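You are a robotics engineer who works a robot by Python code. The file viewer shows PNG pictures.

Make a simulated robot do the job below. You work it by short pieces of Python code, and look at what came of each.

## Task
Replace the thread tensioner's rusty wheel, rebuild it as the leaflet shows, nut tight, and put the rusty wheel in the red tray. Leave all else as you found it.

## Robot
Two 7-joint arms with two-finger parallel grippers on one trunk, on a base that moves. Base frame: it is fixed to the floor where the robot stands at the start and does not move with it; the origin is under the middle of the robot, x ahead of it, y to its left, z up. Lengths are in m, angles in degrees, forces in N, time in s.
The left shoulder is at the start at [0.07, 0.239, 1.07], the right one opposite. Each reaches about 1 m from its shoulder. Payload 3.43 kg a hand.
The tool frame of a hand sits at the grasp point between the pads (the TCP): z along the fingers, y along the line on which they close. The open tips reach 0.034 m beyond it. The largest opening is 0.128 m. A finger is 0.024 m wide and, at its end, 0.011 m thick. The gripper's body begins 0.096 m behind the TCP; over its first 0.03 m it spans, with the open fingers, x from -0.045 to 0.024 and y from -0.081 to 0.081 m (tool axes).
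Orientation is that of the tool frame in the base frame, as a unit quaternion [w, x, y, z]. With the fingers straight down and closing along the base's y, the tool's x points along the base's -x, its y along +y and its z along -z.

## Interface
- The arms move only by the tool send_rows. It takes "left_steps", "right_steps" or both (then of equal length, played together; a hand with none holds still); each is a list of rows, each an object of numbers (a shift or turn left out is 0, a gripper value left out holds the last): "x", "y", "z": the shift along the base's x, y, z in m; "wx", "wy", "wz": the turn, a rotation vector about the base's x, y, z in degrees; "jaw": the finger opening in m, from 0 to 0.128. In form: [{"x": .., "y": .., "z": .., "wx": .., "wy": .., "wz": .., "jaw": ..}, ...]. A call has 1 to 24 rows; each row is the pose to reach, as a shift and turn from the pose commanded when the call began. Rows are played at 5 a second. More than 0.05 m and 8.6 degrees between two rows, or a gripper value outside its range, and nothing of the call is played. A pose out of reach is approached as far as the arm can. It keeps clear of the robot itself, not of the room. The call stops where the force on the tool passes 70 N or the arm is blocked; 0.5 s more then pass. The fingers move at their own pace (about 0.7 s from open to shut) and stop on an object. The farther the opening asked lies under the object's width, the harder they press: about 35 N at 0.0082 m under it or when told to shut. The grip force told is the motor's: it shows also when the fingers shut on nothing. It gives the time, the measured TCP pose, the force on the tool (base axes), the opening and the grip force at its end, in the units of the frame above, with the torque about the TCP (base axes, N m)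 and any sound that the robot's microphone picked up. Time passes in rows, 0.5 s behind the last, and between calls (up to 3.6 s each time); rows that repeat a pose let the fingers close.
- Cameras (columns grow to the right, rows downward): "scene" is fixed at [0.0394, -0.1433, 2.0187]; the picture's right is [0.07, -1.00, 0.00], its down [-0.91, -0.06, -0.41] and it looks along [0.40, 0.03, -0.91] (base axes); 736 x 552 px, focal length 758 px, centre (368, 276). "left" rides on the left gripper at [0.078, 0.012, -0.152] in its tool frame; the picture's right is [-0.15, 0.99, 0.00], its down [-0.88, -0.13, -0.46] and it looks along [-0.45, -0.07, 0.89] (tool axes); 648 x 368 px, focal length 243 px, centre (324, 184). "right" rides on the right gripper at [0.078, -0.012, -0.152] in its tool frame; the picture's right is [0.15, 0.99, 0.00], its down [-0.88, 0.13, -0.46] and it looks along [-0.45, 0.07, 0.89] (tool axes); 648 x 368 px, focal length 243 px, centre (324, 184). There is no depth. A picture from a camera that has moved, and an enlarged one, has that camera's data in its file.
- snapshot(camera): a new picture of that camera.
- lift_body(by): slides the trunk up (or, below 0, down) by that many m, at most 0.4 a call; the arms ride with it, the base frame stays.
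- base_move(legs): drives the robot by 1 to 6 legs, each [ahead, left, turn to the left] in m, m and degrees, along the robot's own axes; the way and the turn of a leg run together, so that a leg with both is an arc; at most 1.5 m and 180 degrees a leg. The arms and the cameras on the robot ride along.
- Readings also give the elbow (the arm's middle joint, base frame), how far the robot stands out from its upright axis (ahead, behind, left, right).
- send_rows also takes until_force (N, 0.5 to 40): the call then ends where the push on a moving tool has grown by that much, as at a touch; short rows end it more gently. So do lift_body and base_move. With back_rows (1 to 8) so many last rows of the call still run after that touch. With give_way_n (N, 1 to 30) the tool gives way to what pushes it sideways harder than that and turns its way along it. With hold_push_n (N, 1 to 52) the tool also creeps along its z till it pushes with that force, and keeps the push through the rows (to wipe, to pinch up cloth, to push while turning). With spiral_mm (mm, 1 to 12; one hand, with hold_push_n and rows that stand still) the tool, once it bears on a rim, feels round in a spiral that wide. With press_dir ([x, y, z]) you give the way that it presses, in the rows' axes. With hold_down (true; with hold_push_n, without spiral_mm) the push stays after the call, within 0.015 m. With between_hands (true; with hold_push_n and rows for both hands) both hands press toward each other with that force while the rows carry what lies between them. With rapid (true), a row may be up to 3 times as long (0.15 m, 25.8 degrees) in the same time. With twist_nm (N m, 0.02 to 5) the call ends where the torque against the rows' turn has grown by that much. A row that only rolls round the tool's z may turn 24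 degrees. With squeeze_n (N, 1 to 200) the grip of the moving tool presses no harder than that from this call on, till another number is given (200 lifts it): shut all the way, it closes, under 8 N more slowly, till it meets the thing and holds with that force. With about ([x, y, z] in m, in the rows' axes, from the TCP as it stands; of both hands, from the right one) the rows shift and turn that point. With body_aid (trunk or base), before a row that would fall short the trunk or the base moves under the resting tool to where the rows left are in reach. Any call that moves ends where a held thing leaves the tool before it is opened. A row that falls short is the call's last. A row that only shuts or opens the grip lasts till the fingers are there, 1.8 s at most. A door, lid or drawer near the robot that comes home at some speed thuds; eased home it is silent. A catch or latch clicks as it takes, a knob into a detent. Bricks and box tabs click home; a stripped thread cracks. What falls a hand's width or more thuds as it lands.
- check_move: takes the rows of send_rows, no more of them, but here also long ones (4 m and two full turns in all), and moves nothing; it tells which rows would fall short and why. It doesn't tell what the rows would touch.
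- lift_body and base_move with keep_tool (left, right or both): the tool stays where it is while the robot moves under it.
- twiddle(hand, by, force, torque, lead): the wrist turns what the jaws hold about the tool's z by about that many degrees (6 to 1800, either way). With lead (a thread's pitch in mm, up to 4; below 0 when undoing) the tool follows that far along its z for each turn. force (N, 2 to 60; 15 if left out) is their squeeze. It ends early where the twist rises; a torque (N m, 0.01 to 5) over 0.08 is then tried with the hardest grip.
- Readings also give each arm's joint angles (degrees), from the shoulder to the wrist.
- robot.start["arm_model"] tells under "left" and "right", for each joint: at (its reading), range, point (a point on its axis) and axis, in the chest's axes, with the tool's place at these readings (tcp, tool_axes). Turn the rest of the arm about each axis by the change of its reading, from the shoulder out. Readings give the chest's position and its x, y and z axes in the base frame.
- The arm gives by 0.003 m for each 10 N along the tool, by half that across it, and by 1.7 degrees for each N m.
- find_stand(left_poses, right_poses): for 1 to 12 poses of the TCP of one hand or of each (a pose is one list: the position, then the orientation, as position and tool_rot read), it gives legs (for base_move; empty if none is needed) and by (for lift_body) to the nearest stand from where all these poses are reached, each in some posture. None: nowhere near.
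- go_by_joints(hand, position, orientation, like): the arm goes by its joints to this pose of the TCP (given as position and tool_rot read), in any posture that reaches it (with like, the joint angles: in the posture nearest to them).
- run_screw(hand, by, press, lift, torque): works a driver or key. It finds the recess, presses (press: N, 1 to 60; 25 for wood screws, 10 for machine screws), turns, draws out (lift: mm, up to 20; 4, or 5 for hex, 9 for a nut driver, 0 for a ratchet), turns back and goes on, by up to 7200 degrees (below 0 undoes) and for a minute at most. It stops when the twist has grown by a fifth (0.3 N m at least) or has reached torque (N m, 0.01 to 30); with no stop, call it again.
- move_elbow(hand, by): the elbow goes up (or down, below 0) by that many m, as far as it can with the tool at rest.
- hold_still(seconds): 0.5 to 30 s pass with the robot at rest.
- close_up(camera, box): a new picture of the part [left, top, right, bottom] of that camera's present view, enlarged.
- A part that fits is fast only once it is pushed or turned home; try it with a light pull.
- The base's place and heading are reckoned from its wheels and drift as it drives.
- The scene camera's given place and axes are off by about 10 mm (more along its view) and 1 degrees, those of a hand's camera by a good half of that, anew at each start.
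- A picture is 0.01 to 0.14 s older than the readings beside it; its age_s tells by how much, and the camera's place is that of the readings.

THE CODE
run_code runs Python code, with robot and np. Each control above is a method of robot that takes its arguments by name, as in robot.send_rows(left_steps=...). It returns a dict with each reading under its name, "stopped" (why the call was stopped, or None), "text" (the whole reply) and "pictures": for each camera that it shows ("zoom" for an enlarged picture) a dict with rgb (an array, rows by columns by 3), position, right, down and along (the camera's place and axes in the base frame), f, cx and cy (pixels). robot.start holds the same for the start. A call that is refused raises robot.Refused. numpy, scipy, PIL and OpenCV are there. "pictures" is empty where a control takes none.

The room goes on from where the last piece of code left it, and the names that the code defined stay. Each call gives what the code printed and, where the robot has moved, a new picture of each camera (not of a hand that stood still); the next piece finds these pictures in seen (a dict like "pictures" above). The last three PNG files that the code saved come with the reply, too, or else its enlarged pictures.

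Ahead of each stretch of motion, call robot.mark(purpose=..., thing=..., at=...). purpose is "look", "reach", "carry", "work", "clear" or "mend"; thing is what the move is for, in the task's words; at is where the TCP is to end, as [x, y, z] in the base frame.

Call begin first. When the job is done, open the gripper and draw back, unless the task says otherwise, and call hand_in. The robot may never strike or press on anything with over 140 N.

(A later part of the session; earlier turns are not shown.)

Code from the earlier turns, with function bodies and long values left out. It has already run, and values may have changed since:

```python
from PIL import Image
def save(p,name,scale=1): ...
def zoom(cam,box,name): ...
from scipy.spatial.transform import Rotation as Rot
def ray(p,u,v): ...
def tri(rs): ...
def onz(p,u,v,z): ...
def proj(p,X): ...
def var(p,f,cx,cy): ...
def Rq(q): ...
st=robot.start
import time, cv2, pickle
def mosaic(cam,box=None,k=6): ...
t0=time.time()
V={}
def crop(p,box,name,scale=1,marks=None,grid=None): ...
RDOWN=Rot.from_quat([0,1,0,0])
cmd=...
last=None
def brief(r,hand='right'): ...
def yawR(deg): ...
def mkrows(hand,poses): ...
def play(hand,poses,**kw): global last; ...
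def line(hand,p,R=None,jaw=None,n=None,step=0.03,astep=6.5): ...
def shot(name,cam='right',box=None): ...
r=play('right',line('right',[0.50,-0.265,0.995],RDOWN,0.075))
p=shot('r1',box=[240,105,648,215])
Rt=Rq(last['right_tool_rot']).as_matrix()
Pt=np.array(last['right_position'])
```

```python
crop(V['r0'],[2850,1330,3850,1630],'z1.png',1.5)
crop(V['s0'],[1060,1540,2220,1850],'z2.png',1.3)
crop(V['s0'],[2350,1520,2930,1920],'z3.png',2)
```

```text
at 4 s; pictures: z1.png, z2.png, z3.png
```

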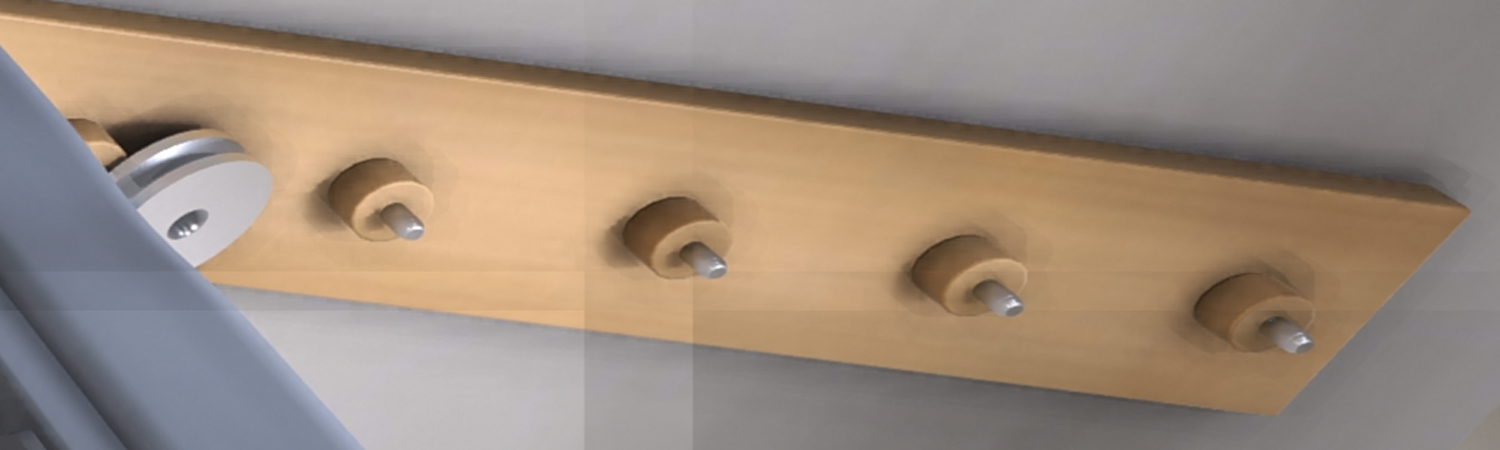

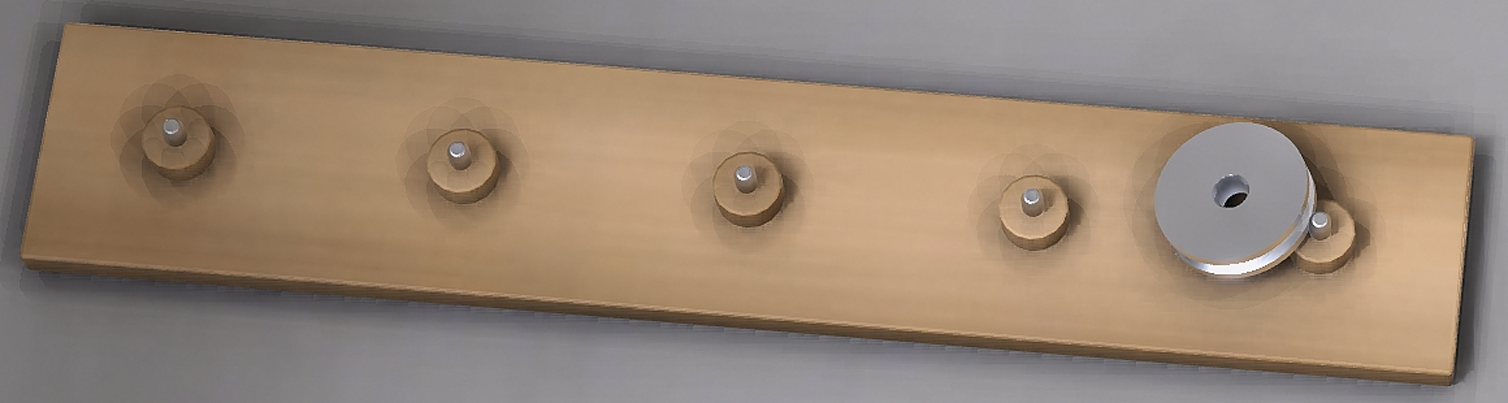

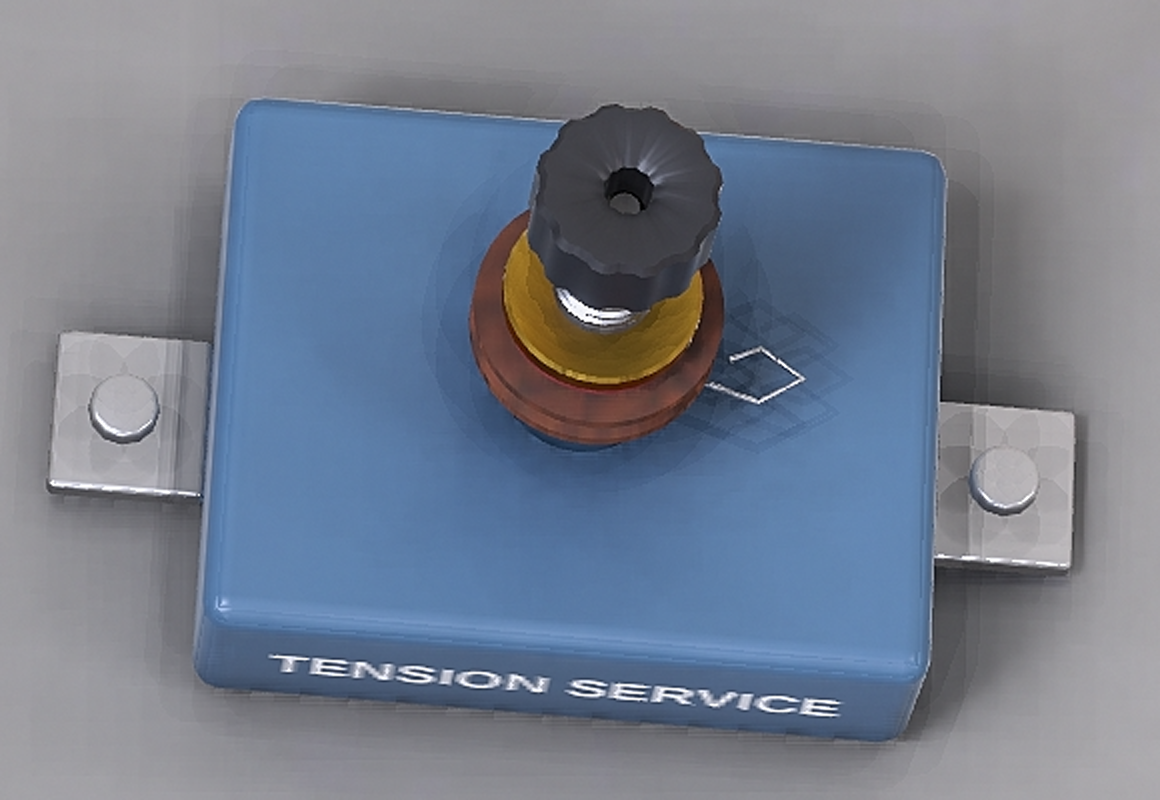

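```python
from scipy.optimize import least_squares
OBS=[]  # view, name, u, v
def add(view,org,sc,d):
    for k,(u,v) in d.items(): OBS.append((view,k,org[0]+u/sc,org[1]+v/sc))
add('r1',(1500,630),1.4,dict(bR=(399,287),bL=(1138,398),nut=(820,571),h0=(589,379),hn=(635,359),hf=(626,410),tRn=(346,205),tRf=(333,342),tLn=(1208,334),tLf=(1170,463)))
add('r1',(2500,760),2,dict(p5=(485,391),p4=(998,469)))
add('r1',(3100,860),1.8,dict(p3=(267,312),p2=(708,377),p1=(1135,441)))
add('r0',(2040,1170),1.5,dict(bR=(156,283),nut=(623,689),h0=(354,410),hn=(397,396),hf=(381,431),tRn=(118,214),tRf=(93,317)))
add('r0',(2850,1330),1.5,dict(p4=(415,232),p3=(716,270),p2=(1013,309),p1=(1304,346)))
add('s0',(1060,1540),1.3,dict(p1=(171,125),p2=(457,149),p3=(743,173),p4=(1031,196),p5=(1319,219)))
add('s0',(2350,1520),2,dict(bR=(1005,479),bL=(124,407),nut=(629,189),h0=(804,378),hn=(758,402),hf=(761,347),tRn=(1071,566),tRf=(1075,412),tLn=(48,483),tLf=(61,333)))
# finger corners: view, side, x sign, jaw, u, v (mosaic coordinates)
FO=[('r0',-1,1,0.1278,384-864+1944,106-355+1104),('r0',-1,-1,0.1278,385-864+1944,268-355+1104),
    ('r0',1,1,0.1278,226+246+1944,62-175+1104),('r0',1,-1,0.1278,179+246+1944,208-175+1104),
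    ('r1',-1,1,0.075,1500+229/1.4,630+354/1.4),('r1',-1,-1,0.075,1500+219/1.4,630+583/1.4),
    ('r1',1,1,0.075,1500+1020/1.4,630+469/1.4),('r1',1,-1,0.075,1500+967/1.4,630+678/1.4)]
def camR(p):
    M=np.array([p['right'],p['down'],p['along']]).T
    U,_,Vt=np.linalg.svd(M);return U@Vt
CN=np.array([0.0775,-0.012,-0.1524])
_m=np.array([[0.1462,0.9893,0.0],[-0.8805,0.1301,-0.4558],[-0.4509,0.0666,0.8901]]).T
U,_,Vt=np.linalg.svd(_m);RN=U@Vt
def pj(C,R,p,X):
    d=(np.array(X)-C)@R
    return np.stack([p['cx']+p['f']*d[...,0]/d[...,2],p['cy']+p['f']*d[...,1]/d[...,2]],-1)
def solve(verbose=True):
    global CAL,PTS,VC
    names=sorted({o[1] for o in OBS});views=sorted({o[0] for o in OBS if o[0][0]=='r'})
    X0=[tri([ray(V[o[0]],o[2],o[3]) for o in OBS if o[1]==n])[0] for n in names]
    def unpack(x):
        pts={n:x[13+6*len(views)+3*i:16+6*len(views)+3*i] for i,n in enumerate(names)}
        cams={'s0':(V['s0']['position']+x[6:9],camR(V['s0'])@Rot.from_rotvec(x[9:12]).as_matrix())}
        for i,v in enumerate(views):
            R=camR(V[v]);e=x[13+6*i:19+6*i]
            cams[v]=(V[v]['position']+R@x[0:3]+e[:3],Rot.from_rotvec(e[3:]).as_matrix()@R@Rot.from_rotvec(x[3:6]).as_matrix())
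        return pts,cams
    def res(x):
        pts,cams=unpack(x);r=[]
        for v,n,u,w in OBS: r+=list((pj(*cams[v],V[v],pts[n])-[u,w])/1.0)
        C=CN+RN@x[0:3];R=RN@Rot.from_rotvec(x[3:6]).as_matrix()
        for v,s,sx,j,u,w in FO: r+=list((pj(C,R,V[v],[sx*(0.012+x[12]),s*j/2,0.034])-[u,w])/2.5)
        r+=list(x[0:3]/0.004)+list(x[3:6]/0.009)+list(x[6:9]/0.012)+list(x[9:12]/0.017)+[x[12]/0.001]
        for i in range(len(views)):
            e=x[13+6*i:19+6*i];r+=list(e[:3]/0.0004)+list(e[3:]/0.001)
        for k in range(1,5): r.append((pts['p%d'%k][2]-pts['p5'][2])/0.0002)
        r.append((pts['bR'][2]-pts['bL'][2])/0.0002)
        for k in ('tRf','tLn','tLf'): r.append((pts[k][2]-pts['tRn'][2])/0.0003)
        return np.array(r)
    x0=np.concatenate([np.zeros(13+6*len(views)),np.ravel(X0)])
    s=least_squares(res,x0,x_scale=0.001,loss='soft_l1',f_scale=2)
    PTS,VC=unpack(s.x);CAL=s.x[:13]
    cov=np.linalg.inv(s.jac.T@s.jac);sd=np.sqrt(np.diag(cov))
    if verbose:
        print('cam t mm',CAL[:3]*1e3,sd[:3]*1e3,'rot deg',np.degrees(CAL[3:6]),np.degrees(sd[3:6]))
        print('scene',CAL[6:9]*1e3,np.degrees(CAL[9:12]),'fw',CAL[12])
        for i,v in enumerate(views): print(v,s.x[13+6*i:16+6*i]*1e3,np.degrees(s.x[16+6*i:19+6*i]))
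        for i,n in enumerate(names): print(n,PTS[n],sd[13+6*len(views)+3*i:16+6*len(views)+3*i]*1e3)
        rr=res(s.x);print('rms',np.sqrt(np.mean(rr[:2*len(OBS)]**2)),'max',np.abs(rr[:2*len(OBS)]).max(),OBS[np.abs(rr[:2*len(OBS)]).argmax()//2],'fingers',rr[2*len(OBS):2*len(OBS)+2*len(FO)]*2.5)
solve()
```

```text
cam t mm [ 1.9771 -0.3995  3.4743] [0.571  0.9088 0.4817] rot deg [ 0.3277 -0.1657 -0.0322] [0.2594 0.1506 0.1172]
scene [ 8.5794  3.1344 -9.9909] [-1.4045  0.263  -0.7678] fw -0.0004480390112271906
r0 [-0.0035 -0.1163 -0.1686] [-0.0653  0.0068  0.0011]
r1 [-0.0054  0.1128  0.1796] [ 0.0614 -0.0025 -0.0077]
bL [ 0.5237 -0.1726  0.8219] [1.1241 0.8631 1.5136]
bR [ 0.5228 -0.2965  0.8219] [1.0983 0.5773 1.5074]
h0 [ 0.5234 -0.2646  0.8521] [0.9896 0.5646 1.3954]
hf [ 0.5276 -0.2585  0.8518] [1.0042 0.5811 1.4073]
hn [ 0.519  -0.2583  0.8527] [0.976  0.5708 1.3884]
nut [ 0.5238 -0.2345  0.9114] [0.8478 0.5624 1.2164]
p1 [0.5167 0.1686 0.8365] [1.4837 2.4221 1.5538]
p2 [0.5162 0.1068 0.8365] [1.3825 2.0818 1.5378]
p3 [0.5158 0.045  0.8364] [1.2921 1.7607 1.5264]
p4 [ 0.5151 -0.0168  0.8365] [1.2091 1.4575 1.5173]
p5 [ 0.5147 -0.0786  0.8365] [1.1422 1.1704 1.5261]
tLf [ 0.5353 -0.1632  0.8189] [1.1755 0.9102 1.4881]
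tLn [ 0.5123 -0.1629  0.8189] [1.0995 0.8964 1.4856]
tRf [ 0.5347 -0.3064  0.819 ] [1.1452 0.5896 1.4692]
tRn [ 0.5113 -0.3062  0.8189] [1.0573 0.5638 1.4644]
rms 0.4038497214904959 max 1.6525386200321464 ('r0', 'tRn', 2118.6666666666665, 1312.6666666666667) fingers [-0.5101  1.0142 -1.1916  0.8271  1.1107 -1.1505  1.0186  1.7291  3.509
  1.7298  0.527  -2.8327 -2.0139 -1.8936 -2.0818  0.2438]
at 4 s; pictures: none, as the robot has not moved
```

```python
robot.mark(purpose='reach',thing='nut',at=[0.524,-0.2345,0.933])
r=play('right',line('right',[0.5240,-0.2345,0.958],RDOWN,0.046,n=5))
p=shot('r2',box=[240,70,648,190])
crop(p,[1500,420,2450,1100],'z1.png',1.4)
crop(p,[2550,560,3250,960],'z2.png',2)
crop(p,[3100,660,3888,1060],'z3.png',1.8)
Rt=Rq(last['right_tool_rot']).as_matrix();Pt=np.array(last['right_position'])
print(Rt.T@(p['position']-Pt),Rt.T@p['right'],Rt.T@p['down'],Rt.T@p['along'])
```

```text
t 4.9 stopped None p [0.5231, -0.234, 0.9595] q [-0.001, 0.0, 1.0, 0.001] F [0.2, 0.0, 1.0] T [-0.03, 0.02, -0.01] w 0.0462 gf 0.1 J [98.4, 47.4, -80.1, 116.5, -77.6, 101.6, -109.2]
[ 0.0775 -0.0111 -0.1504] [ 0.1438  0.9896 -0.0003] [-0.8805  0.1278 -0.4565] [-0.4517  0.0659  0.8897]
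at 5 s; pictures: scene, right, z1.png, z2.png, z3.png
```

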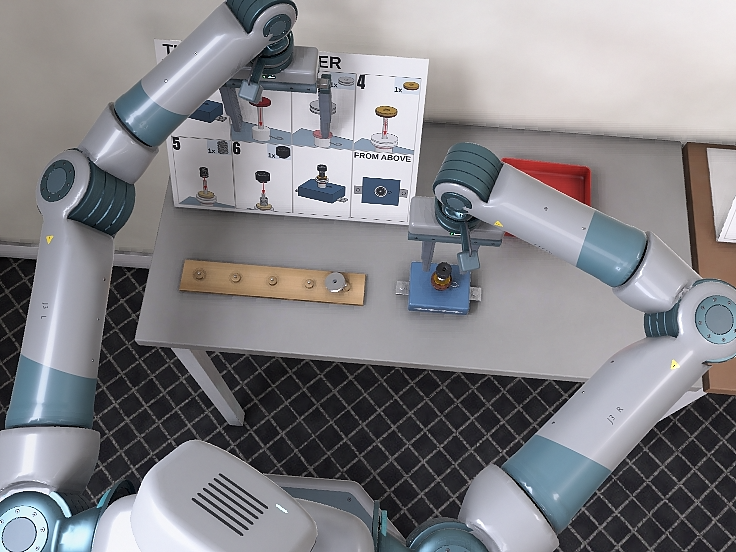

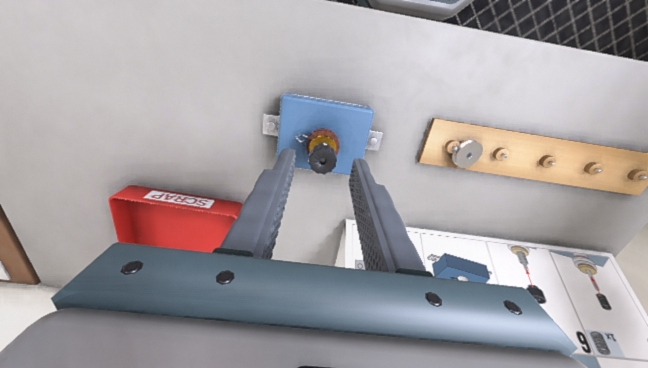

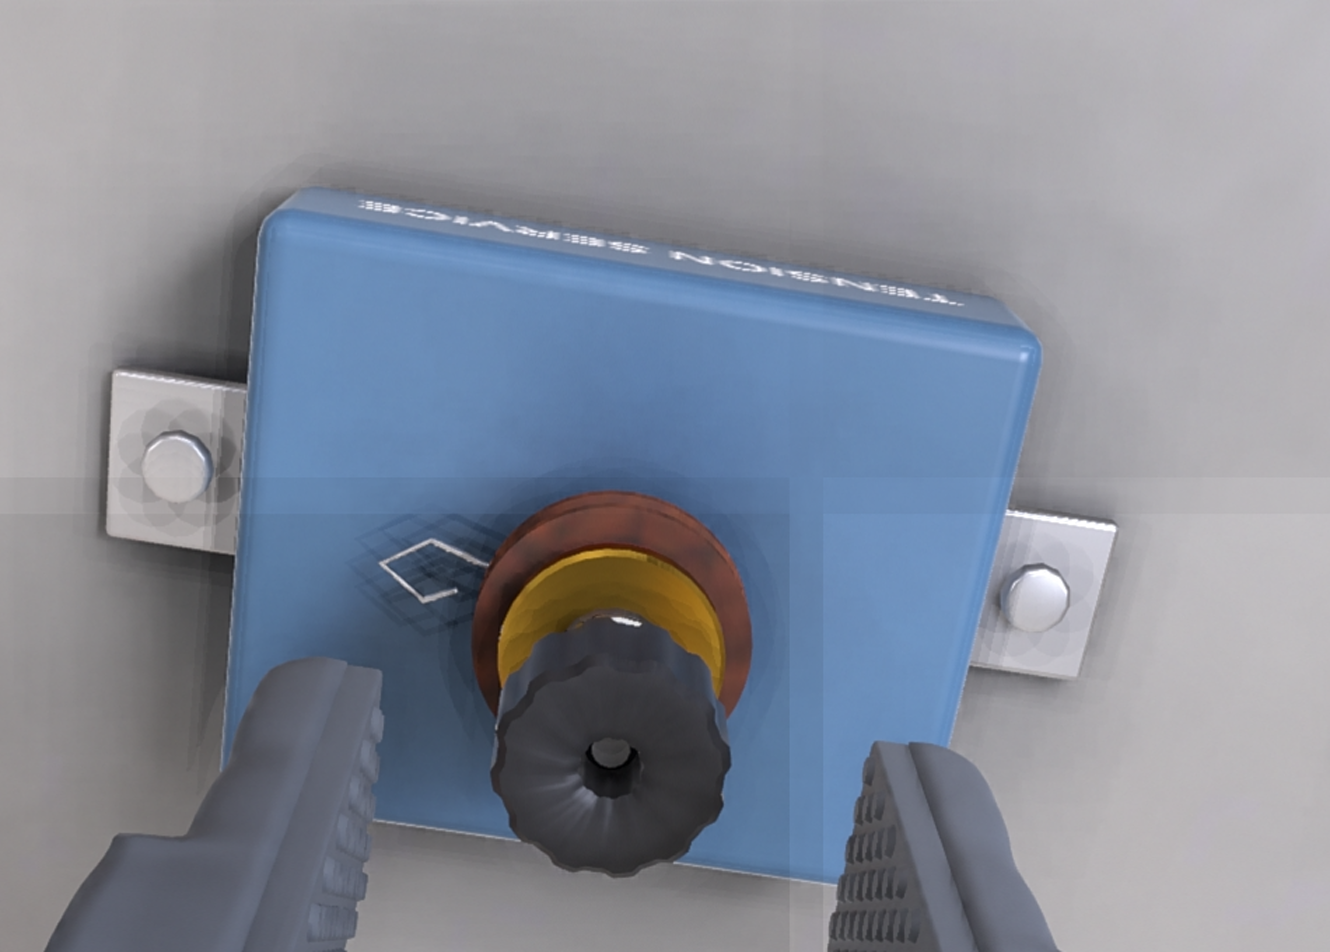

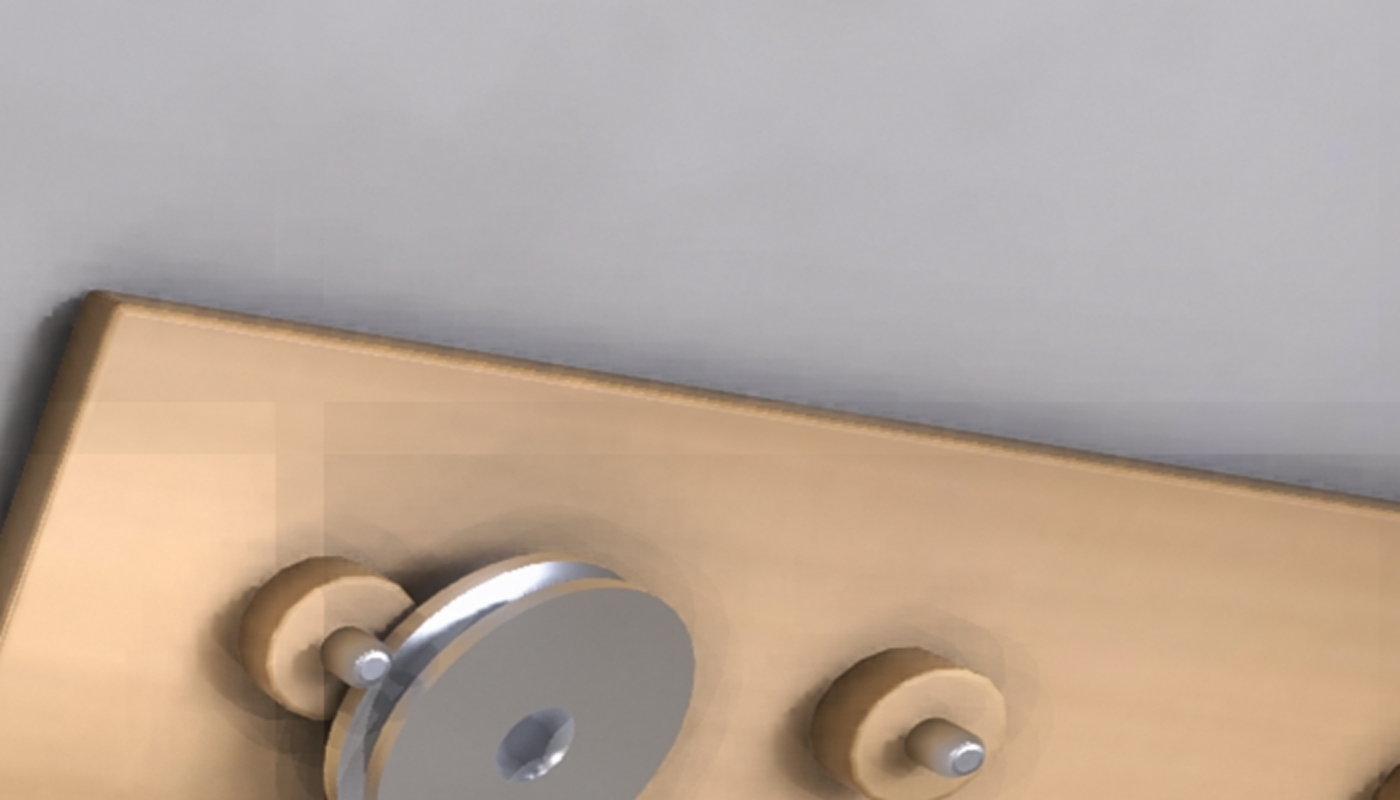

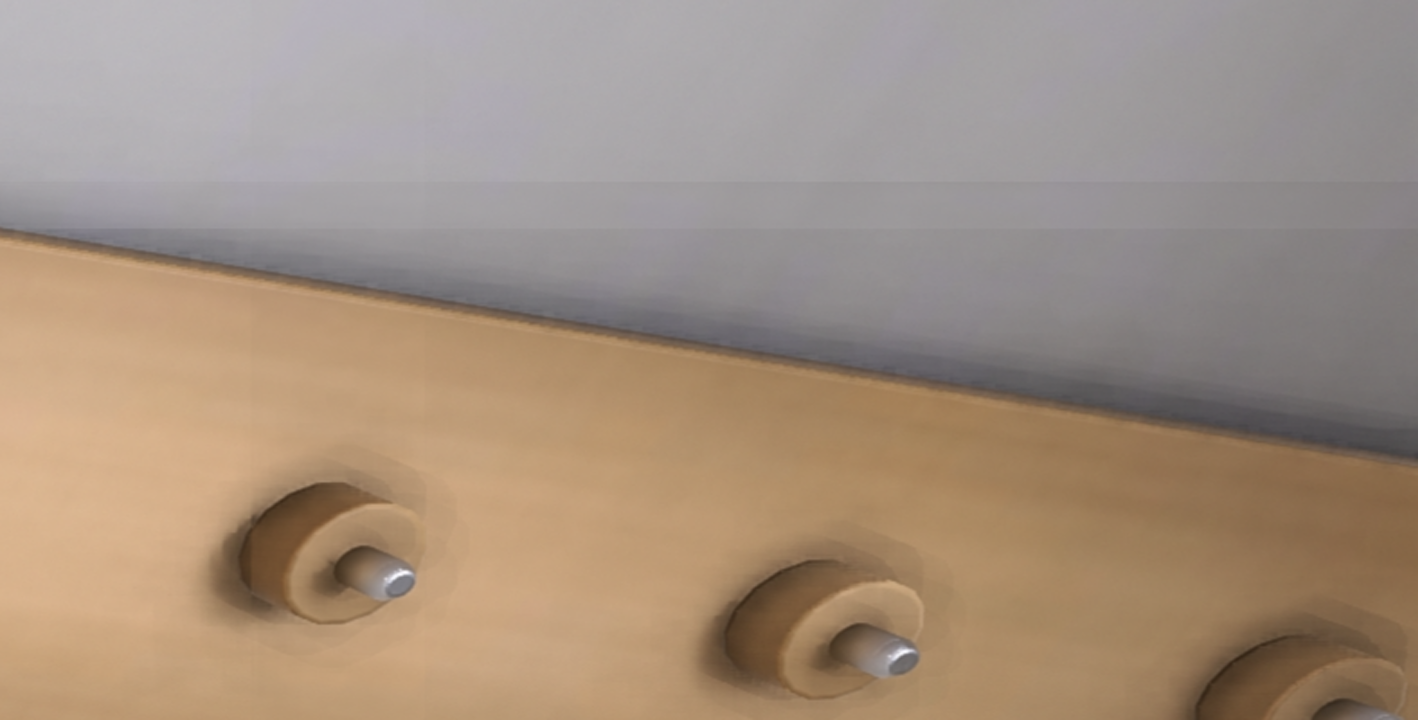

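```python
r=robot.snapshot(camera='right');print(r.keys());print(r['text'])
print(r['pictures']['right']['position'],last['pictures']['right']['position'],V['r2']['position'])
add('r2',(1500,420),1.4,dict(bR=(177,468),bL=(1037,598),nut=(611,768),h0=(380,564),hn=(431,540),hf=(422,602),tRn=(114,372),tRf=(107,535),tLn=(1116,526),tLf=(1077,678)))
add('r2',(2550,560),2,dict(p5=(372,667),p4=(966,759)))
add('r2',(3100,660),1.8,dict(p3=(399,583),p2=(903,659)))
FO+=[('r2',-1,1,0.0462,1500+382/1.4,420+670/1.4),('r2',1,1,0.0462,1500+875/1.4,420+742/1.4)]
solve()
def toolpose(p):
    R=camR(p)@RN.T;return p['position']-R@CN,Rot.from_matrix(R)
for v in ('r0','r1','r2'):
    P,R=toolpose(V[v]);print(v,P,(R*RDOWN.inv()).as_rotvec(degrees=True),V[v]['read']['right_position'])
```

```text
dict_keys(['stopped', 'text', 'taken', 'pictures'])
taken
Traceback (most recent call last):
  File "code13", line 3, in <module>
    print(r['pictures']['right']['position'],last['pictures']['right']['position'],V['r2']['position'])
                                             ~~~~~~~~~~~~~~~~^^^^^^^^^
KeyError: 'right'
at 5 s; pictures: none, as the robot has not moved
```

```python
print(r['pictures']['right']['position'],seen['right']['position'] if 'right' in seen else None,V['r2']['position'])
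add('r2',(1500,420),1.4,dict(bR=(177,468),bL=(1037,598),nut=(611,768),h0=(380,564),hn=(431,540),hf=(422,602),tRn=(114,372),tRf=(107,535),tLn=(1116,526),tLf=(1077,678)))
add('r2',(2550,560),2,dict(p5=(372,667),p4=(966,759)))
add('r2',(3100,660),1.8,dict(p3=(399,583),p2=(903,659)))
FO+=[('r2',-1,1,0.0462,1500+382/1.4,420+670/1.4),('r2',1,1,0.0462,1500+875/1.4,420+742/1.4)]
solve()
def toolpose(p):
    R=camR(p)@RN.T;return p['position']-R@CN,Rot.from_matrix(R)
for v in ('r0','r1','r2'):
    P,R=toolpose(V[v]);print(v,P,(R*RDOWN.inv()).as_rotvec(degrees=True),V[v]['read']['right_position'])
```

```text
[ 0.4459 -0.2454  1.11  ] [ 0.4459 -0.2454  1.11  ] [ 0.4459 -0.2454  1.11  ]
cam t mm [1.6101 0.7229 3.7786] [0.5023 0.8232 0.4821] rot deg [ 0.6588 -0.0625 -0.0479] [0.2352 0.1333 0.1121]
scene [11.0455  3.6665 -3.8784] [-1.656   0.2128 -0.7705] fw -0.00048363374212081605
r0 [-0.1169 -0.1841 -0.1875] [-0.0626  0.0174 -0.0035]
r1 [ 0.0205  0.6985 -0.3396] [ 0.047  -0.0005 -0.0502]
r2 [ 0.0844 -0.3903  0.6393] [ 0.0082 -0.0073  0.0535]
bL [ 0.5233 -0.1716  0.8196] [0.8106 0.6634 1.2486]
bR [ 0.5225 -0.2959  0.8196] [0.8102 0.4754 1.2404]
h0 [ 0.5232 -0.264   0.8499] [0.7058 0.451  1.1651]
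hf [ 0.5274 -0.258   0.8497] [0.7152 0.4614 1.1737]
hn [ 0.5189 -0.2577  0.8505] [0.6946 0.4529 1.1608]
nut [ 0.524  -0.2337  0.9093] [0.5896 0.4428 1.0405]
p1 [0.5164 0.1716 0.8341] [1.1665 1.9138 1.3166]
p2 [0.5159 0.1095 0.8341] [1.0644 1.6448 1.2982]
p3 [0.5156 0.0474 0.834 ] [0.9759 1.3808 1.2859]
p4 [ 0.515  -0.0148  0.8341] [0.8974 1.1323 1.277 ]
p5 [ 0.5145 -0.077   0.8341] [0.8329 0.897  1.2853]
tLf [ 0.5351 -0.162   0.8165] [0.8505 0.6987 1.2269]
tLn [ 0.512  -0.1619  0.8164] [0.7938 0.6901 1.2251]
tRf [ 0.5344 -0.3059  0.8166] [0.8486 0.4901 1.204 ]
tRn [ 0.511  -0.3058  0.8165] [0.7875 0.4709 1.1982]
rms 0.4196042005259526 max 1.4985577802985972 ('r0', 'tRn', 2118.6666666666665, 1312.6666666666667) fingers [-0.7952  0.5972 -1.9388  0.4964  1.3757 -0.7193  1.4755  2.1856  3.4548
  1.51    0.1431 -2.9814 -1.7509 -1.6166 -1.7641  0.5563  3.8276  1.2742
 -3.5151 -1.485 ]
r0 [ 0.3613 -0.3778  1.0074] [ 0.1659  0.0611 -0.0386] [0.3608, -0.3782, 1.006]
r1 [ 0.4995 -0.2643  0.9959] [ 0.1056 -0.232   0.002 ] [0.4985, -0.2645, 0.996]
r2 [ 0.5232 -0.2332  0.9575] [ 0.1398  0.0735 -0.1372] [0.5231, -0.234, 0.9595]
at 5 s; pictures: none, as the robot has not moved
```

```python
V['r1']['cmd']=np.array([0.50,-0.265,0.995]);V['r2']['cmd']=np.array([0.5240,-0.2345,0.958])
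def solve(verbose=True,show=None):
    global CAL,PTS,VC,VT
    names=sorted({o[1] for o in OBS});views=sorted({o[0] for o in OBS if o[0][0]=='r'})
    X0=[PTS[n] if n in PTS else tri([ray(V[o[0]],o[2],o[3]) for o in OBS if o[1]==n])[0] for n in names]
    TP={v:toolpose(V[v]) for v in views};K=17
    def unpack(x):
        pts={n:x[K+6*len(views)+3*i:K+3+6*len(views)+3*i] for i,n in enumerate(names)}
        cams={'s0':(V['s0']['position']+x[6:9],camR(V['s0'])@Rot.from_rotvec(x[9:12]).as_matrix())};tools={}
        C=CN+RN@x[0:3];R=RN@Rot.from_rotvec(x[3:6]).as_matrix()
        for i,v in enumerate(views):
            e=x[K+6*i:K+6+6*i];P=TP[v][0]+e[:3];Q=Rot.from_rotvec(e[3:])*TP[v][1];M=Q.as_matrix()
            tools[v]=(P,Q);cams[v]=(P+M@C,M@R)
        return pts,cams,tools,C,R
    def res(x):
        pts,cams,tools,C,R=unpack(x);r=[]
        for v,n,u,w in OBS: r+=list((pj(*cams[v],V[v],pts[n])-[u,w])/0.8)
        for v,s,sx,j,u,w in FO: r+=list((pj(C,R,V[v],[sx*(0.012+x[12]),s*(j/2+x[13]),0.034])-[u,w])/2.0)
        r+=list(x[0:3]/0.004)+list(x[3:6]/0.009)+list(x[6:9]/0.012)+list(x[9:12]/0.017)+[x[12]/0.001,x[13]/0.0006]+list(x[14:17]/0.0004)
        for i,v in enumerate(views):
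            P,Q=tools[v];rd=V[v]['read']
            r+=list((P-TP[v][0]-Q.apply(x[14:17]))/0.0007)+list(x[K+3+6*i:K+6+6*i]/0.0015)
            r+=list((P-rd['right_position'])/0.0009)+list((Q*Rq(rd['right_tool_rot']).inv()).as_rotvec()/0.002)
            if V[v].get('cmd') is not None: r+=list((P-V[v]['cmd'])/0.0009)
        for k in range(1,5): r.append((pts['p%d'%k][2]-pts['p5'][2])/0.0002)
        r.append((pts['bR'][2]-pts['bL'][2])/0.0001)
        for k in ('tRf','tLn','tLf'): r.append((pts[k][2]-pts['tRn'][2])/0.0002)
        mid=(pts['bR']+pts['bL'])/2
        for k in ('nut','post'):
            if k in pts: r+=list((pts[k][:2]-mid[:2])/0.0002)
        return np.array(r)
    x0=np.concatenate([np.zeros(K+6*len(views)),np.ravel(X0)])
    s=least_squares(res,x0,x_scale=0.001,loss='soft_l1',f_scale=2)
    PTS,VC,VT,C,R=unpack(s.x);CAL=s.x[:K]
    globals().update(CT=C,RT=R)
    cov=np.linalg.inv(s.jac.T@s.jac);sd=np.sqrt(np.diag(cov));o=K+6*len(views)
    if verbose:
        print('cam t mm',CAL[:3]*1e3,sd[:3]*1e3,'rot deg',np.degrees(CAL[3:6]),np.degrees(sd[3:6]))
        print('scene',CAL[6:9]*1e3,np.degrees(CAL[9:12]),'fw',CAL[12:]*1e3)
        for i,v in enumerate(views): print(v,VT[v][0],(VT[v][1]*RDOWN.inv()).as_rotvec(degrees=True),'cmd',V[v].get('cmd'))
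        for i,n in enumerate(names):
            if show is None or n in show: print(n,PTS[n],sd[o+3*i:o+3+3*i]*1e3)
        rr=res(s.x);print('rms',np.sqrt(np.mean(rr[:2*len(OBS)]**2)),'max',np.abs(rr[:2*len(OBS)]).max(),OBS[np.abs(rr[:2*len(OBS)]).argmax()//2],'fingers',np.round(rr[2*len(OBS):2*len(OBS)+2*len(FO)]*2,1))
solve()
def circ(c,r,n=(0,0,1),N=72,a0=0,a1=360):
    n=np.array(n,float);n/=np.linalg.norm(n);e1=np.cross([0,1,0],n);e1/=np.linalg.norm(e1);e2=np.cross(n,e1)
    a=np.radians(np.linspace(a0,a1,N,endpoint=False))
    return np.array(c)+r*(np.outer(np.cos(a),e1)+np.outer(np.sin(a),e2))
def overlay(v,curves,centre,half,name,scale=3):
    c=pj(*VC[v],V[v],centre);ms=[]
    cols=[(0,255,0),(0,255,255),(255,0,255),(255,255,0),(255,255,255),(255,80,0),(0,90,255)]
    for i,cu in enumerate(curves):
        ms+=[(a,b,cols[i%7]) for a,b in pj(*VC[v],V[v],cu)]
    box=[int(c[0]-half[0]),int(c[1]-half[1]),int(c[0]+half[0]),int(c[1]+half[1])]
    crop(V[v],box,name,scale,ms);print(name,v,'origin',box[:2],'scale',scale)
ax=(PTS['bR']+PTS['bL'])[:2]/2;print(ax)
for v,n in (('r0','z1.png'),('r2','z2.png'),('s0','z3.png')):
    overlay(v,[],[*ax,0.887],(130,160),n,3.4)
```

```text
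cam t mm [ 1.7846 -0.8815  0.6478] [0.3708 0.5494 0.999 ] rot deg [ 0.1315 -0.1056 -0.0691] [0.1522 0.0988 0.0909]
scene [ 2.8895  1.2908 -7.431 ] [-1.2076  0.1872 -0.8021] fw [-0.2858  0.7921  0.0442 -0.2141  0.0518]
r0 [ 0.361  -0.3784  1.0064] [ 0.0365  0.0836 -0.0471] cmd None
r1 [ 0.4994 -0.2641  0.9956] [ 0.1417 -0.2393 -0.0223] cmd [ 0.5   -0.265  0.995]
r2 [ 0.5235 -0.2342  0.9586] [ 0.1494  0.0959 -0.0411] cmd [ 0.524  -0.2345  0.958 ]
bL [ 0.523  -0.1726  0.8235] [0.7766 0.6079 1.5695]
bR [ 0.5222 -0.2966  0.8235] [0.7484 0.4221 1.568 ]
h0 [ 0.5226 -0.2647  0.854 ] [0.7505 0.4163 1.4763]
hf [ 0.5268 -0.2587  0.8538] [0.762  0.426  1.4806]
hn [ 0.5182 -0.2584  0.8546] [0.7419 0.42   1.4767]
nut [ 0.5226 -0.2346  0.9135] [0.7275 0.4364 1.3157]
p1 [0.5157 0.1695 0.8382] [1.1278 1.895  1.5886]
p2 [0.5152 0.1075 0.8382] [1.0425 1.6384 1.5771]
p3 [0.5149 0.0456 0.8381] [0.9665 1.3872 1.5693]
p4 [ 0.5144 -0.0164  0.8382] [0.8971 1.1436 1.5628]
p5 [ 0.5139 -0.0784  0.8381] [0.8378 0.9089 1.5681]
tLf [ 0.5347 -0.1631  0.8206] [0.8321 0.645  1.5432]
tLn [ 0.5116 -0.163   0.8205] [0.7787 0.6413 1.543 ]
tRf [ 0.5341 -0.3065  0.8207] [0.8026 0.4383 1.5336]
tRn [ 0.5107 -0.3064  0.8206] [0.7469 0.4262 1.5325]
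rms 0.5150334230442546 max 2.1338714938690373 ('r0', 'tRn', 2118.6666666666665, 1312.6666666666667) fingers [ 0.2  0.9 -0.5  0.6  0.3 -0.9 -0.   1.7  1.6  1.4 -1.4 -3.3 -0.  -1.4
 -0.4  0.5  0.4  0.9 -0.2 -1. ]
[ 0.5226 -0.2346]
z1.png r0 origin [2292, 1385] scale 3.4
z2.png r2 origin [1806, 747] scale 3.4
z3.png s0 origin [2524, 1493] scale 3.4
at 5 s; pictures: z1.png, z2.png, z3.png
```

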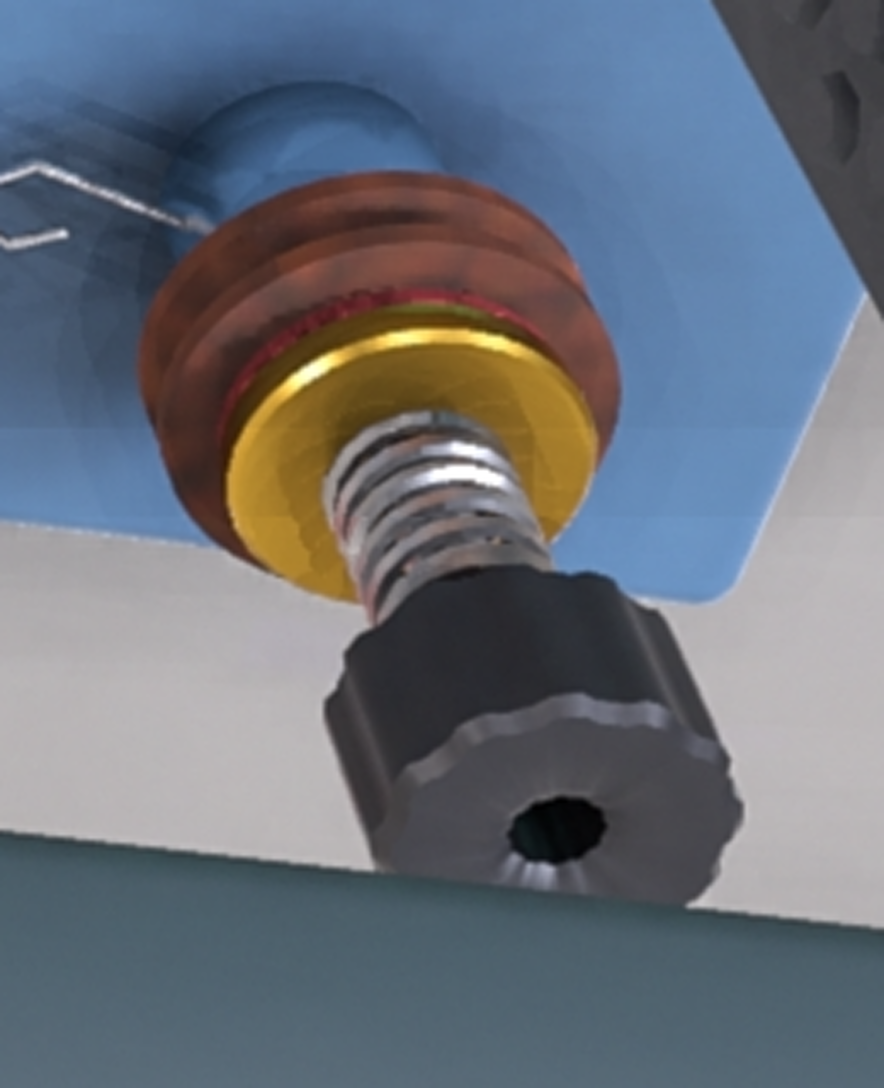

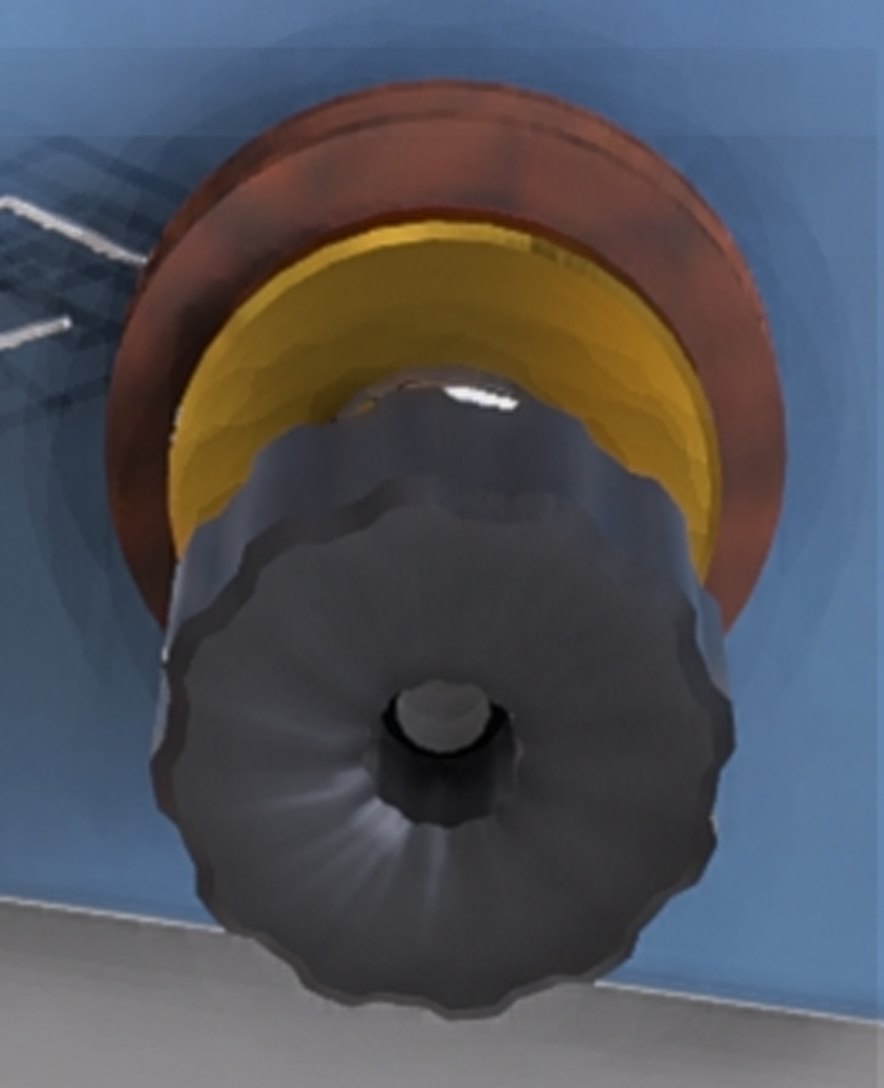

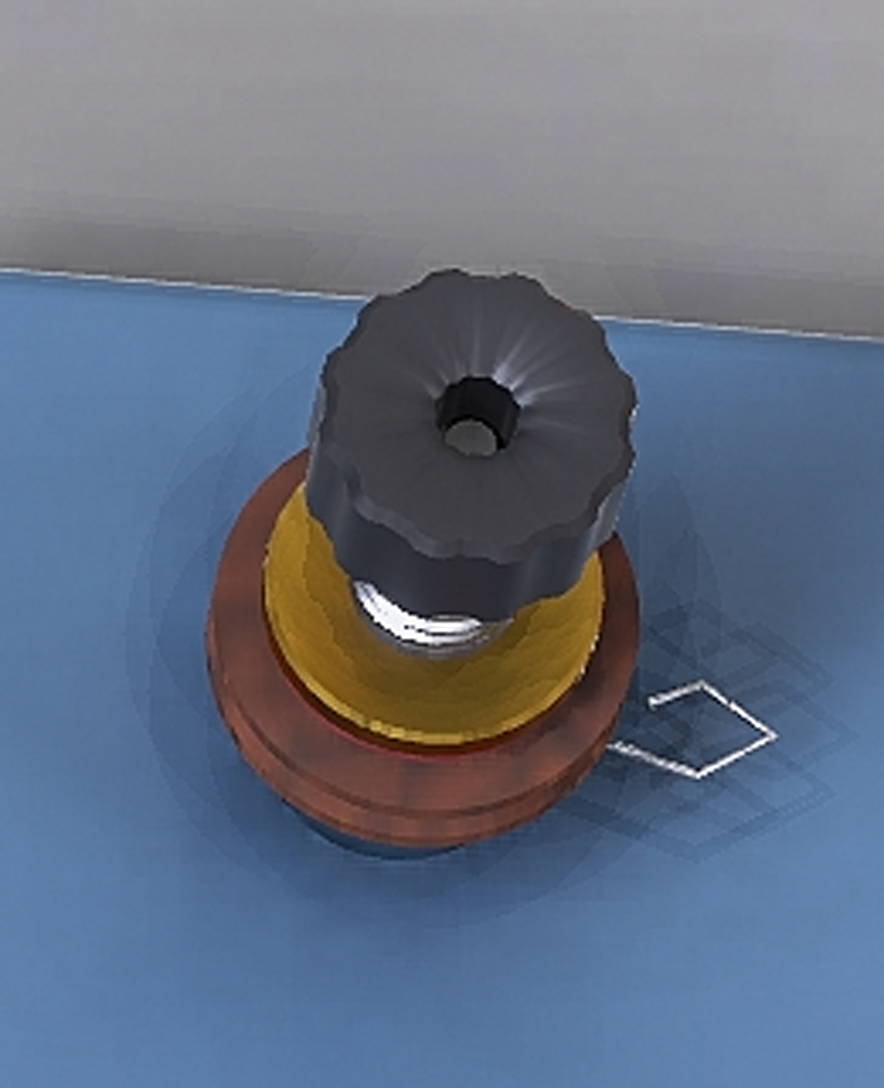

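```python
def rayc(v,u,w):
    C,R=VC[v];p=V[v];d=R@np.array([(u-p['cx'])/p['f'],(w-p['cy'])/p['f'],1]);return C,d/np.linalg.norm(d)
def onzc(v,u,w,z):
    o,d=rayc(v,u,w);return o+d*(z-o[2])/d[2]
def P_(v,org,sc,pts): return [(v,org[0]+a/sc,org[1]+b/sc) for a,b in pts]
def fit_axis(pts,ax,z0,r0,fixr=None):
    def f(x):
        return [np.linalg.norm(onzc(v,a,b,x[0])[:2]-ax)-(x[1] if fixr is None else fixr) for v,a,b in pts]
    s=least_squares(f,[z0,r0],x_scale=0.001);return s.x,np.std(s.fun)*1e3
o0,o2,os_=(2292,1385),(1806,747),(2524,1493)
E={'wheel_bot':P_('r0',o0,3.4,[(140,360),(175,268),(260,200),(390,171),(490,190),(560,245)])+P_('r2',o2,3.4,[(450,80),(300,118),(600,115),(700,195)]),
'wheel_top':P_('r0',o0,3.4,[(160,440),(175,365),(240,290),(400,238),(500,248),(580,295),(621,385),(600,470),(200,530)])+P_('r2',o2,3.4,[(107,460),(135,310),(250,175),(440,113),(620,155),(740,280),(786,450),(760,570)]),
'brass_top':P_('r0',o0,3.4,[(229,480),(260,400),(330,345),(430,327),(520,350),(585,420),(597,470),(560,540),(260,560),(340,600)])+P_('r2',o2,3.4,[(170,490),(200,370),(300,275),(450,237),(600,280),(690,390),(718,500)]),
'felt_bot':P_('r0',o0,3.4,[(220,420),(270,335),(400,289),(500,305)]),
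'spring_bot':P_('r0',o0,3.4,[(325,480),(350,440),(420,410),(480,425)]),
'nut_bot':P_('r0',o0,3.4,[(326,705),(380,625),(480,568),(590,573)])+P_('r2',o2,3.4,[(305,423),(435,390),(580,420),(655,478),(190,535)]),
'nut_top':P_('r2',o2,3.4,[(152,775),(200,900),(310,995),(460,1020),(610,980),(714,850),(734,740)]),
'nut_hole':P_('r2',o2,3.4,[(372,750),(445,680),(520,752),(445,826)]),
'boss_bot':P_('r0',o0,3.4,[(175,165),(240,100),(320,81),(400,105)]),
'post_top':P_('r2',o2,3.4,[(397,712),(443,753),(490,715)])}
for k,e in E.items(): print(k,fit_axis(e,ax,0.88,0.012))
```

```text
wheel_bot (array([0.8655, 0.0167]), np.float64(0.12871038319436284))
wheel_top (array([0.8733, 0.0171]), np.float64(0.22067509970328886))
brass_top (array([0.8791, 0.0133]), np.float64(0.4160280165845825))
felt_bot (array([0.874 , 0.0129]), np.float64(0.20515563551881064))
spring_bot (array([0.8801, 0.0066]), np.float64(0.115341444917588))
nut_bot (array([0.8876, 0.0096]), np.float64(3.392748490225732))
nut_top (array([0.9142, 0.0124]), np.float64(0.11296773256259564))
nut_hole (array([0.9136, 0.0032]), np.float64(0.1571723960710369))
boss_bot (array([0.8476, 0.0106]), np.float64(0.09587442828639087))
post_top (array([0.9084, 0.002 ]), np.float64(0.051681669192233305))
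at 5 s; pictures: none, as the robot has not moved
```

```python
print(fit_axis(E['nut_bot'][:4],ax,0.90,0.0125,0.0125),fit_axis(E['nut_bot'][4:],ax,0.90,0.0125,0.0125))
r=play('right',line('right',[0.5231,-0.2349,0.933],RDOWN,0.034,n=4))
def shot(name,cam='right',box=None,usecmd=True):
    V[name]=mosaic(cam,box);V[name]['read']={k:v for k,v in last.items() if k!='pictures'}
    V[name]['cmd']=cmd['right']['p'].copy() if usecmd else None
    return V[name]
p=shot('r3',box=[240,70,400,190])
crop(p,[1450,400,2400,1130],'z1.png',1.4)
```

```text
(array([0.9019, 0.0125]), np.float64(0.2636748046406127)) (array([0.9023, 0.0125]), np.float64(0.06405862362776393))
t 6.7 stopped None p [0.5213, -0.2338, 0.9345] q [-0.001, 0.001, 1.0, -0.001] F [0.4, 0.1, -0.6] T [0.01, 0.0, -0.02] w 0.034 gf 0.1 J [97.5, 47.8, -82.4, 117.6, -79.5, 99.3, -109.0]
at 7 s; pictures: scene, right, z1.png
```

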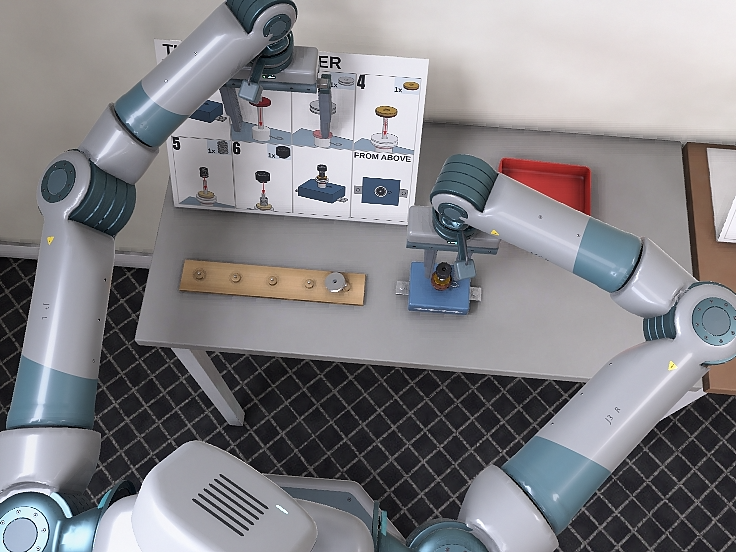

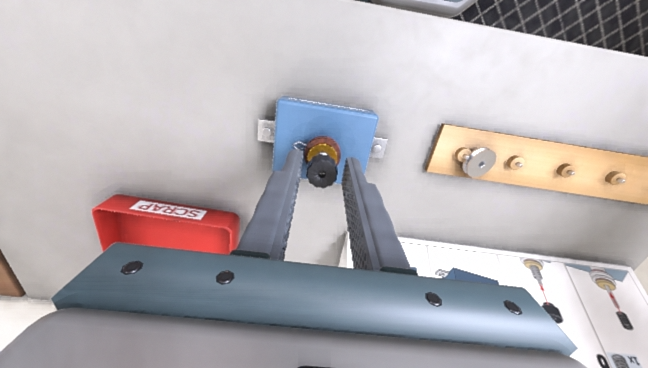

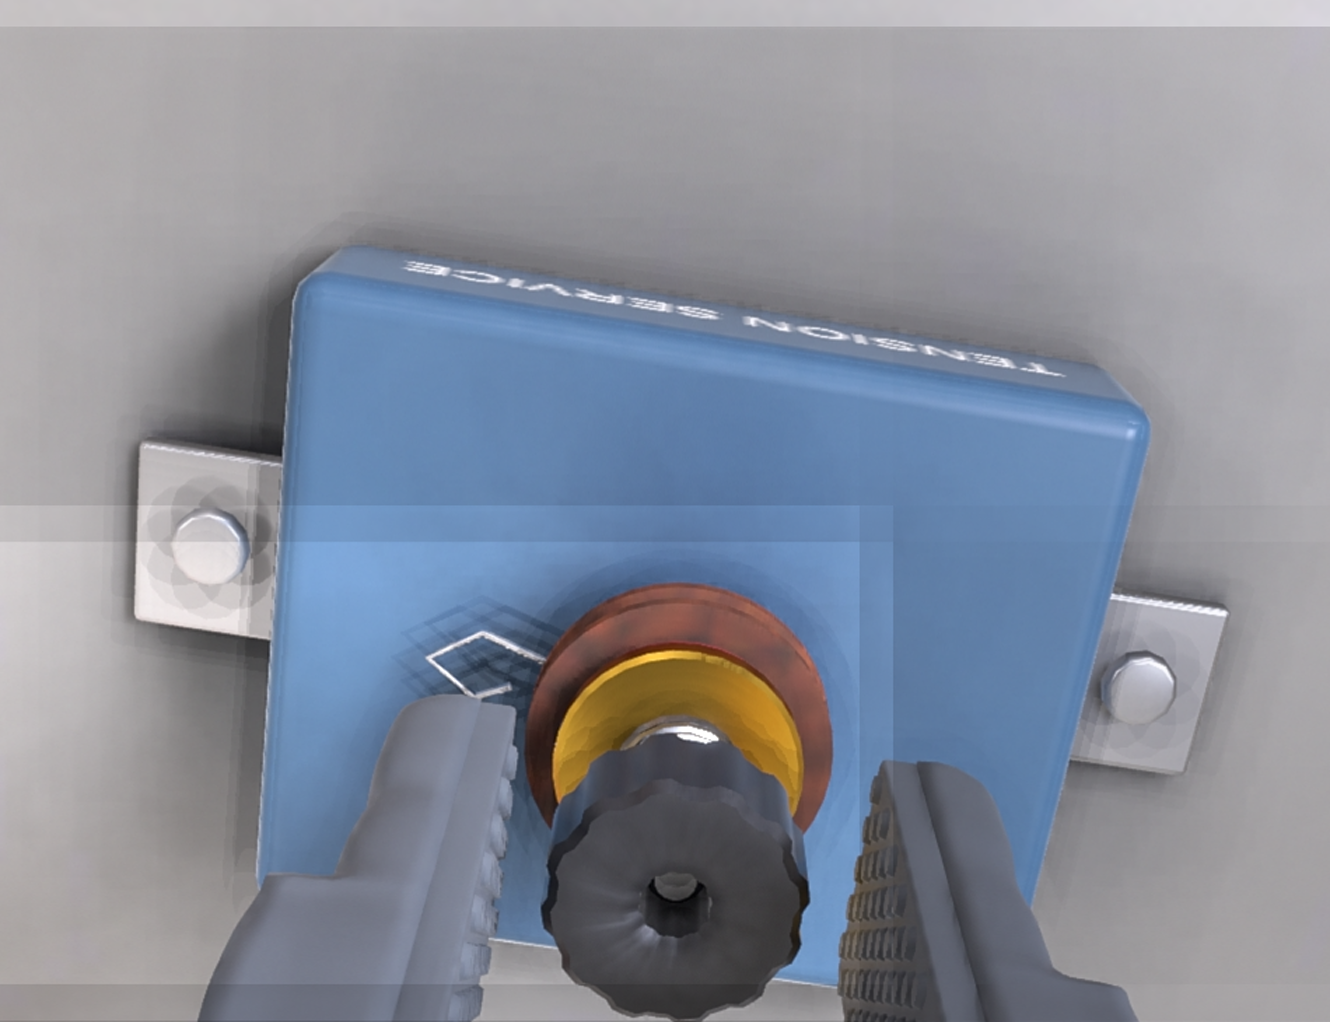

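```python
add('r3',(1450,400),1.4,dict(bR=(210,549),bL=(1138,689),nut=(676,905),h0=(427,658),hn=(483,633),tRn=(141,443),tRf=(135,617),tLn=(1228,611),tLf=(1185,773)))
FO+=[('r3',-1,1,0.034,1450+515/1.4,400+707/1.4),('r3',1,1,0.034,1450+882/1.4,400+761/1.4)]
solve(show=['nut','bR','bL','p4','p3','p2','p5'])
P,Q=VT['r3'];print('nut in tool',Q.inv().apply(PTS['nut']-P)*1e3)
```

```text
cam t mm [ 1.7213 -0.8244  0.5471] [0.3477 0.5099 0.8406] rot deg [ 0.1452 -0.0837 -0.0639] [0.1413 0.0938 0.0888]
scene [ 3.7899  1.3732 -8.1397] [-1.2367  0.2032 -0.7838] fw [-0.2828  0.8212  0.0579 -0.1899  0.0518]
r0 [ 0.3611 -0.3783  1.0064] [ 0.0341  0.0802 -0.0604] cmd None
r1 [ 0.4992 -0.2643  0.9957] [ 0.1331 -0.2298 -0.0419] cmd [ 0.5   -0.265  0.995]
r2 [ 0.5233 -0.2344  0.9587] [ 0.1352  0.1093 -0.0635] cmd [ 0.524  -0.2345  0.958 ]
r3 [ 0.5225 -0.2341  0.9335] [-0.0792  0.1047 -0.0251] cmd [ 0.5231 -0.2349  0.933 ]
bL [ 0.5227 -0.1729  0.824 ] [0.6596 0.5144 1.3546]
bR [ 0.5219 -0.2967  0.824 ] [0.6371 0.371  1.3526]
nut [ 0.5224 -0.2347  0.9139] [0.6184 0.3596 1.1342]
p2 [0.515  0.1068 0.8389] [0.9316 1.4809 1.3936]
p3 [0.5146 0.0451 0.8387] [0.856  1.2454 1.385 ]
p4 [ 0.5141 -0.0169  0.8388] [0.7868 1.0172 1.3776]
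p5 [ 0.5136 -0.0788  0.8388] [0.7275 0.798  1.3834]
rms 0.5559412171665021 max 2.2892949692703723 ('r0', 'tRn', 2118.6666666666665, 1312.6666666666667) fingers [ 0.1  0.9 -0.7  0.6  0.1 -0.9 -0.2  1.6  1.4  1.4 -1.6 -3.4 -0.1 -1.4
 -0.5  0.4  0.2  0.9 -0.2 -1.   0.7  0.9  0.6 -0.8]
nut in tool [ 0.1133 -0.6046 19.5567]
at 7 s; pictures: none, as the robot has not moved
```

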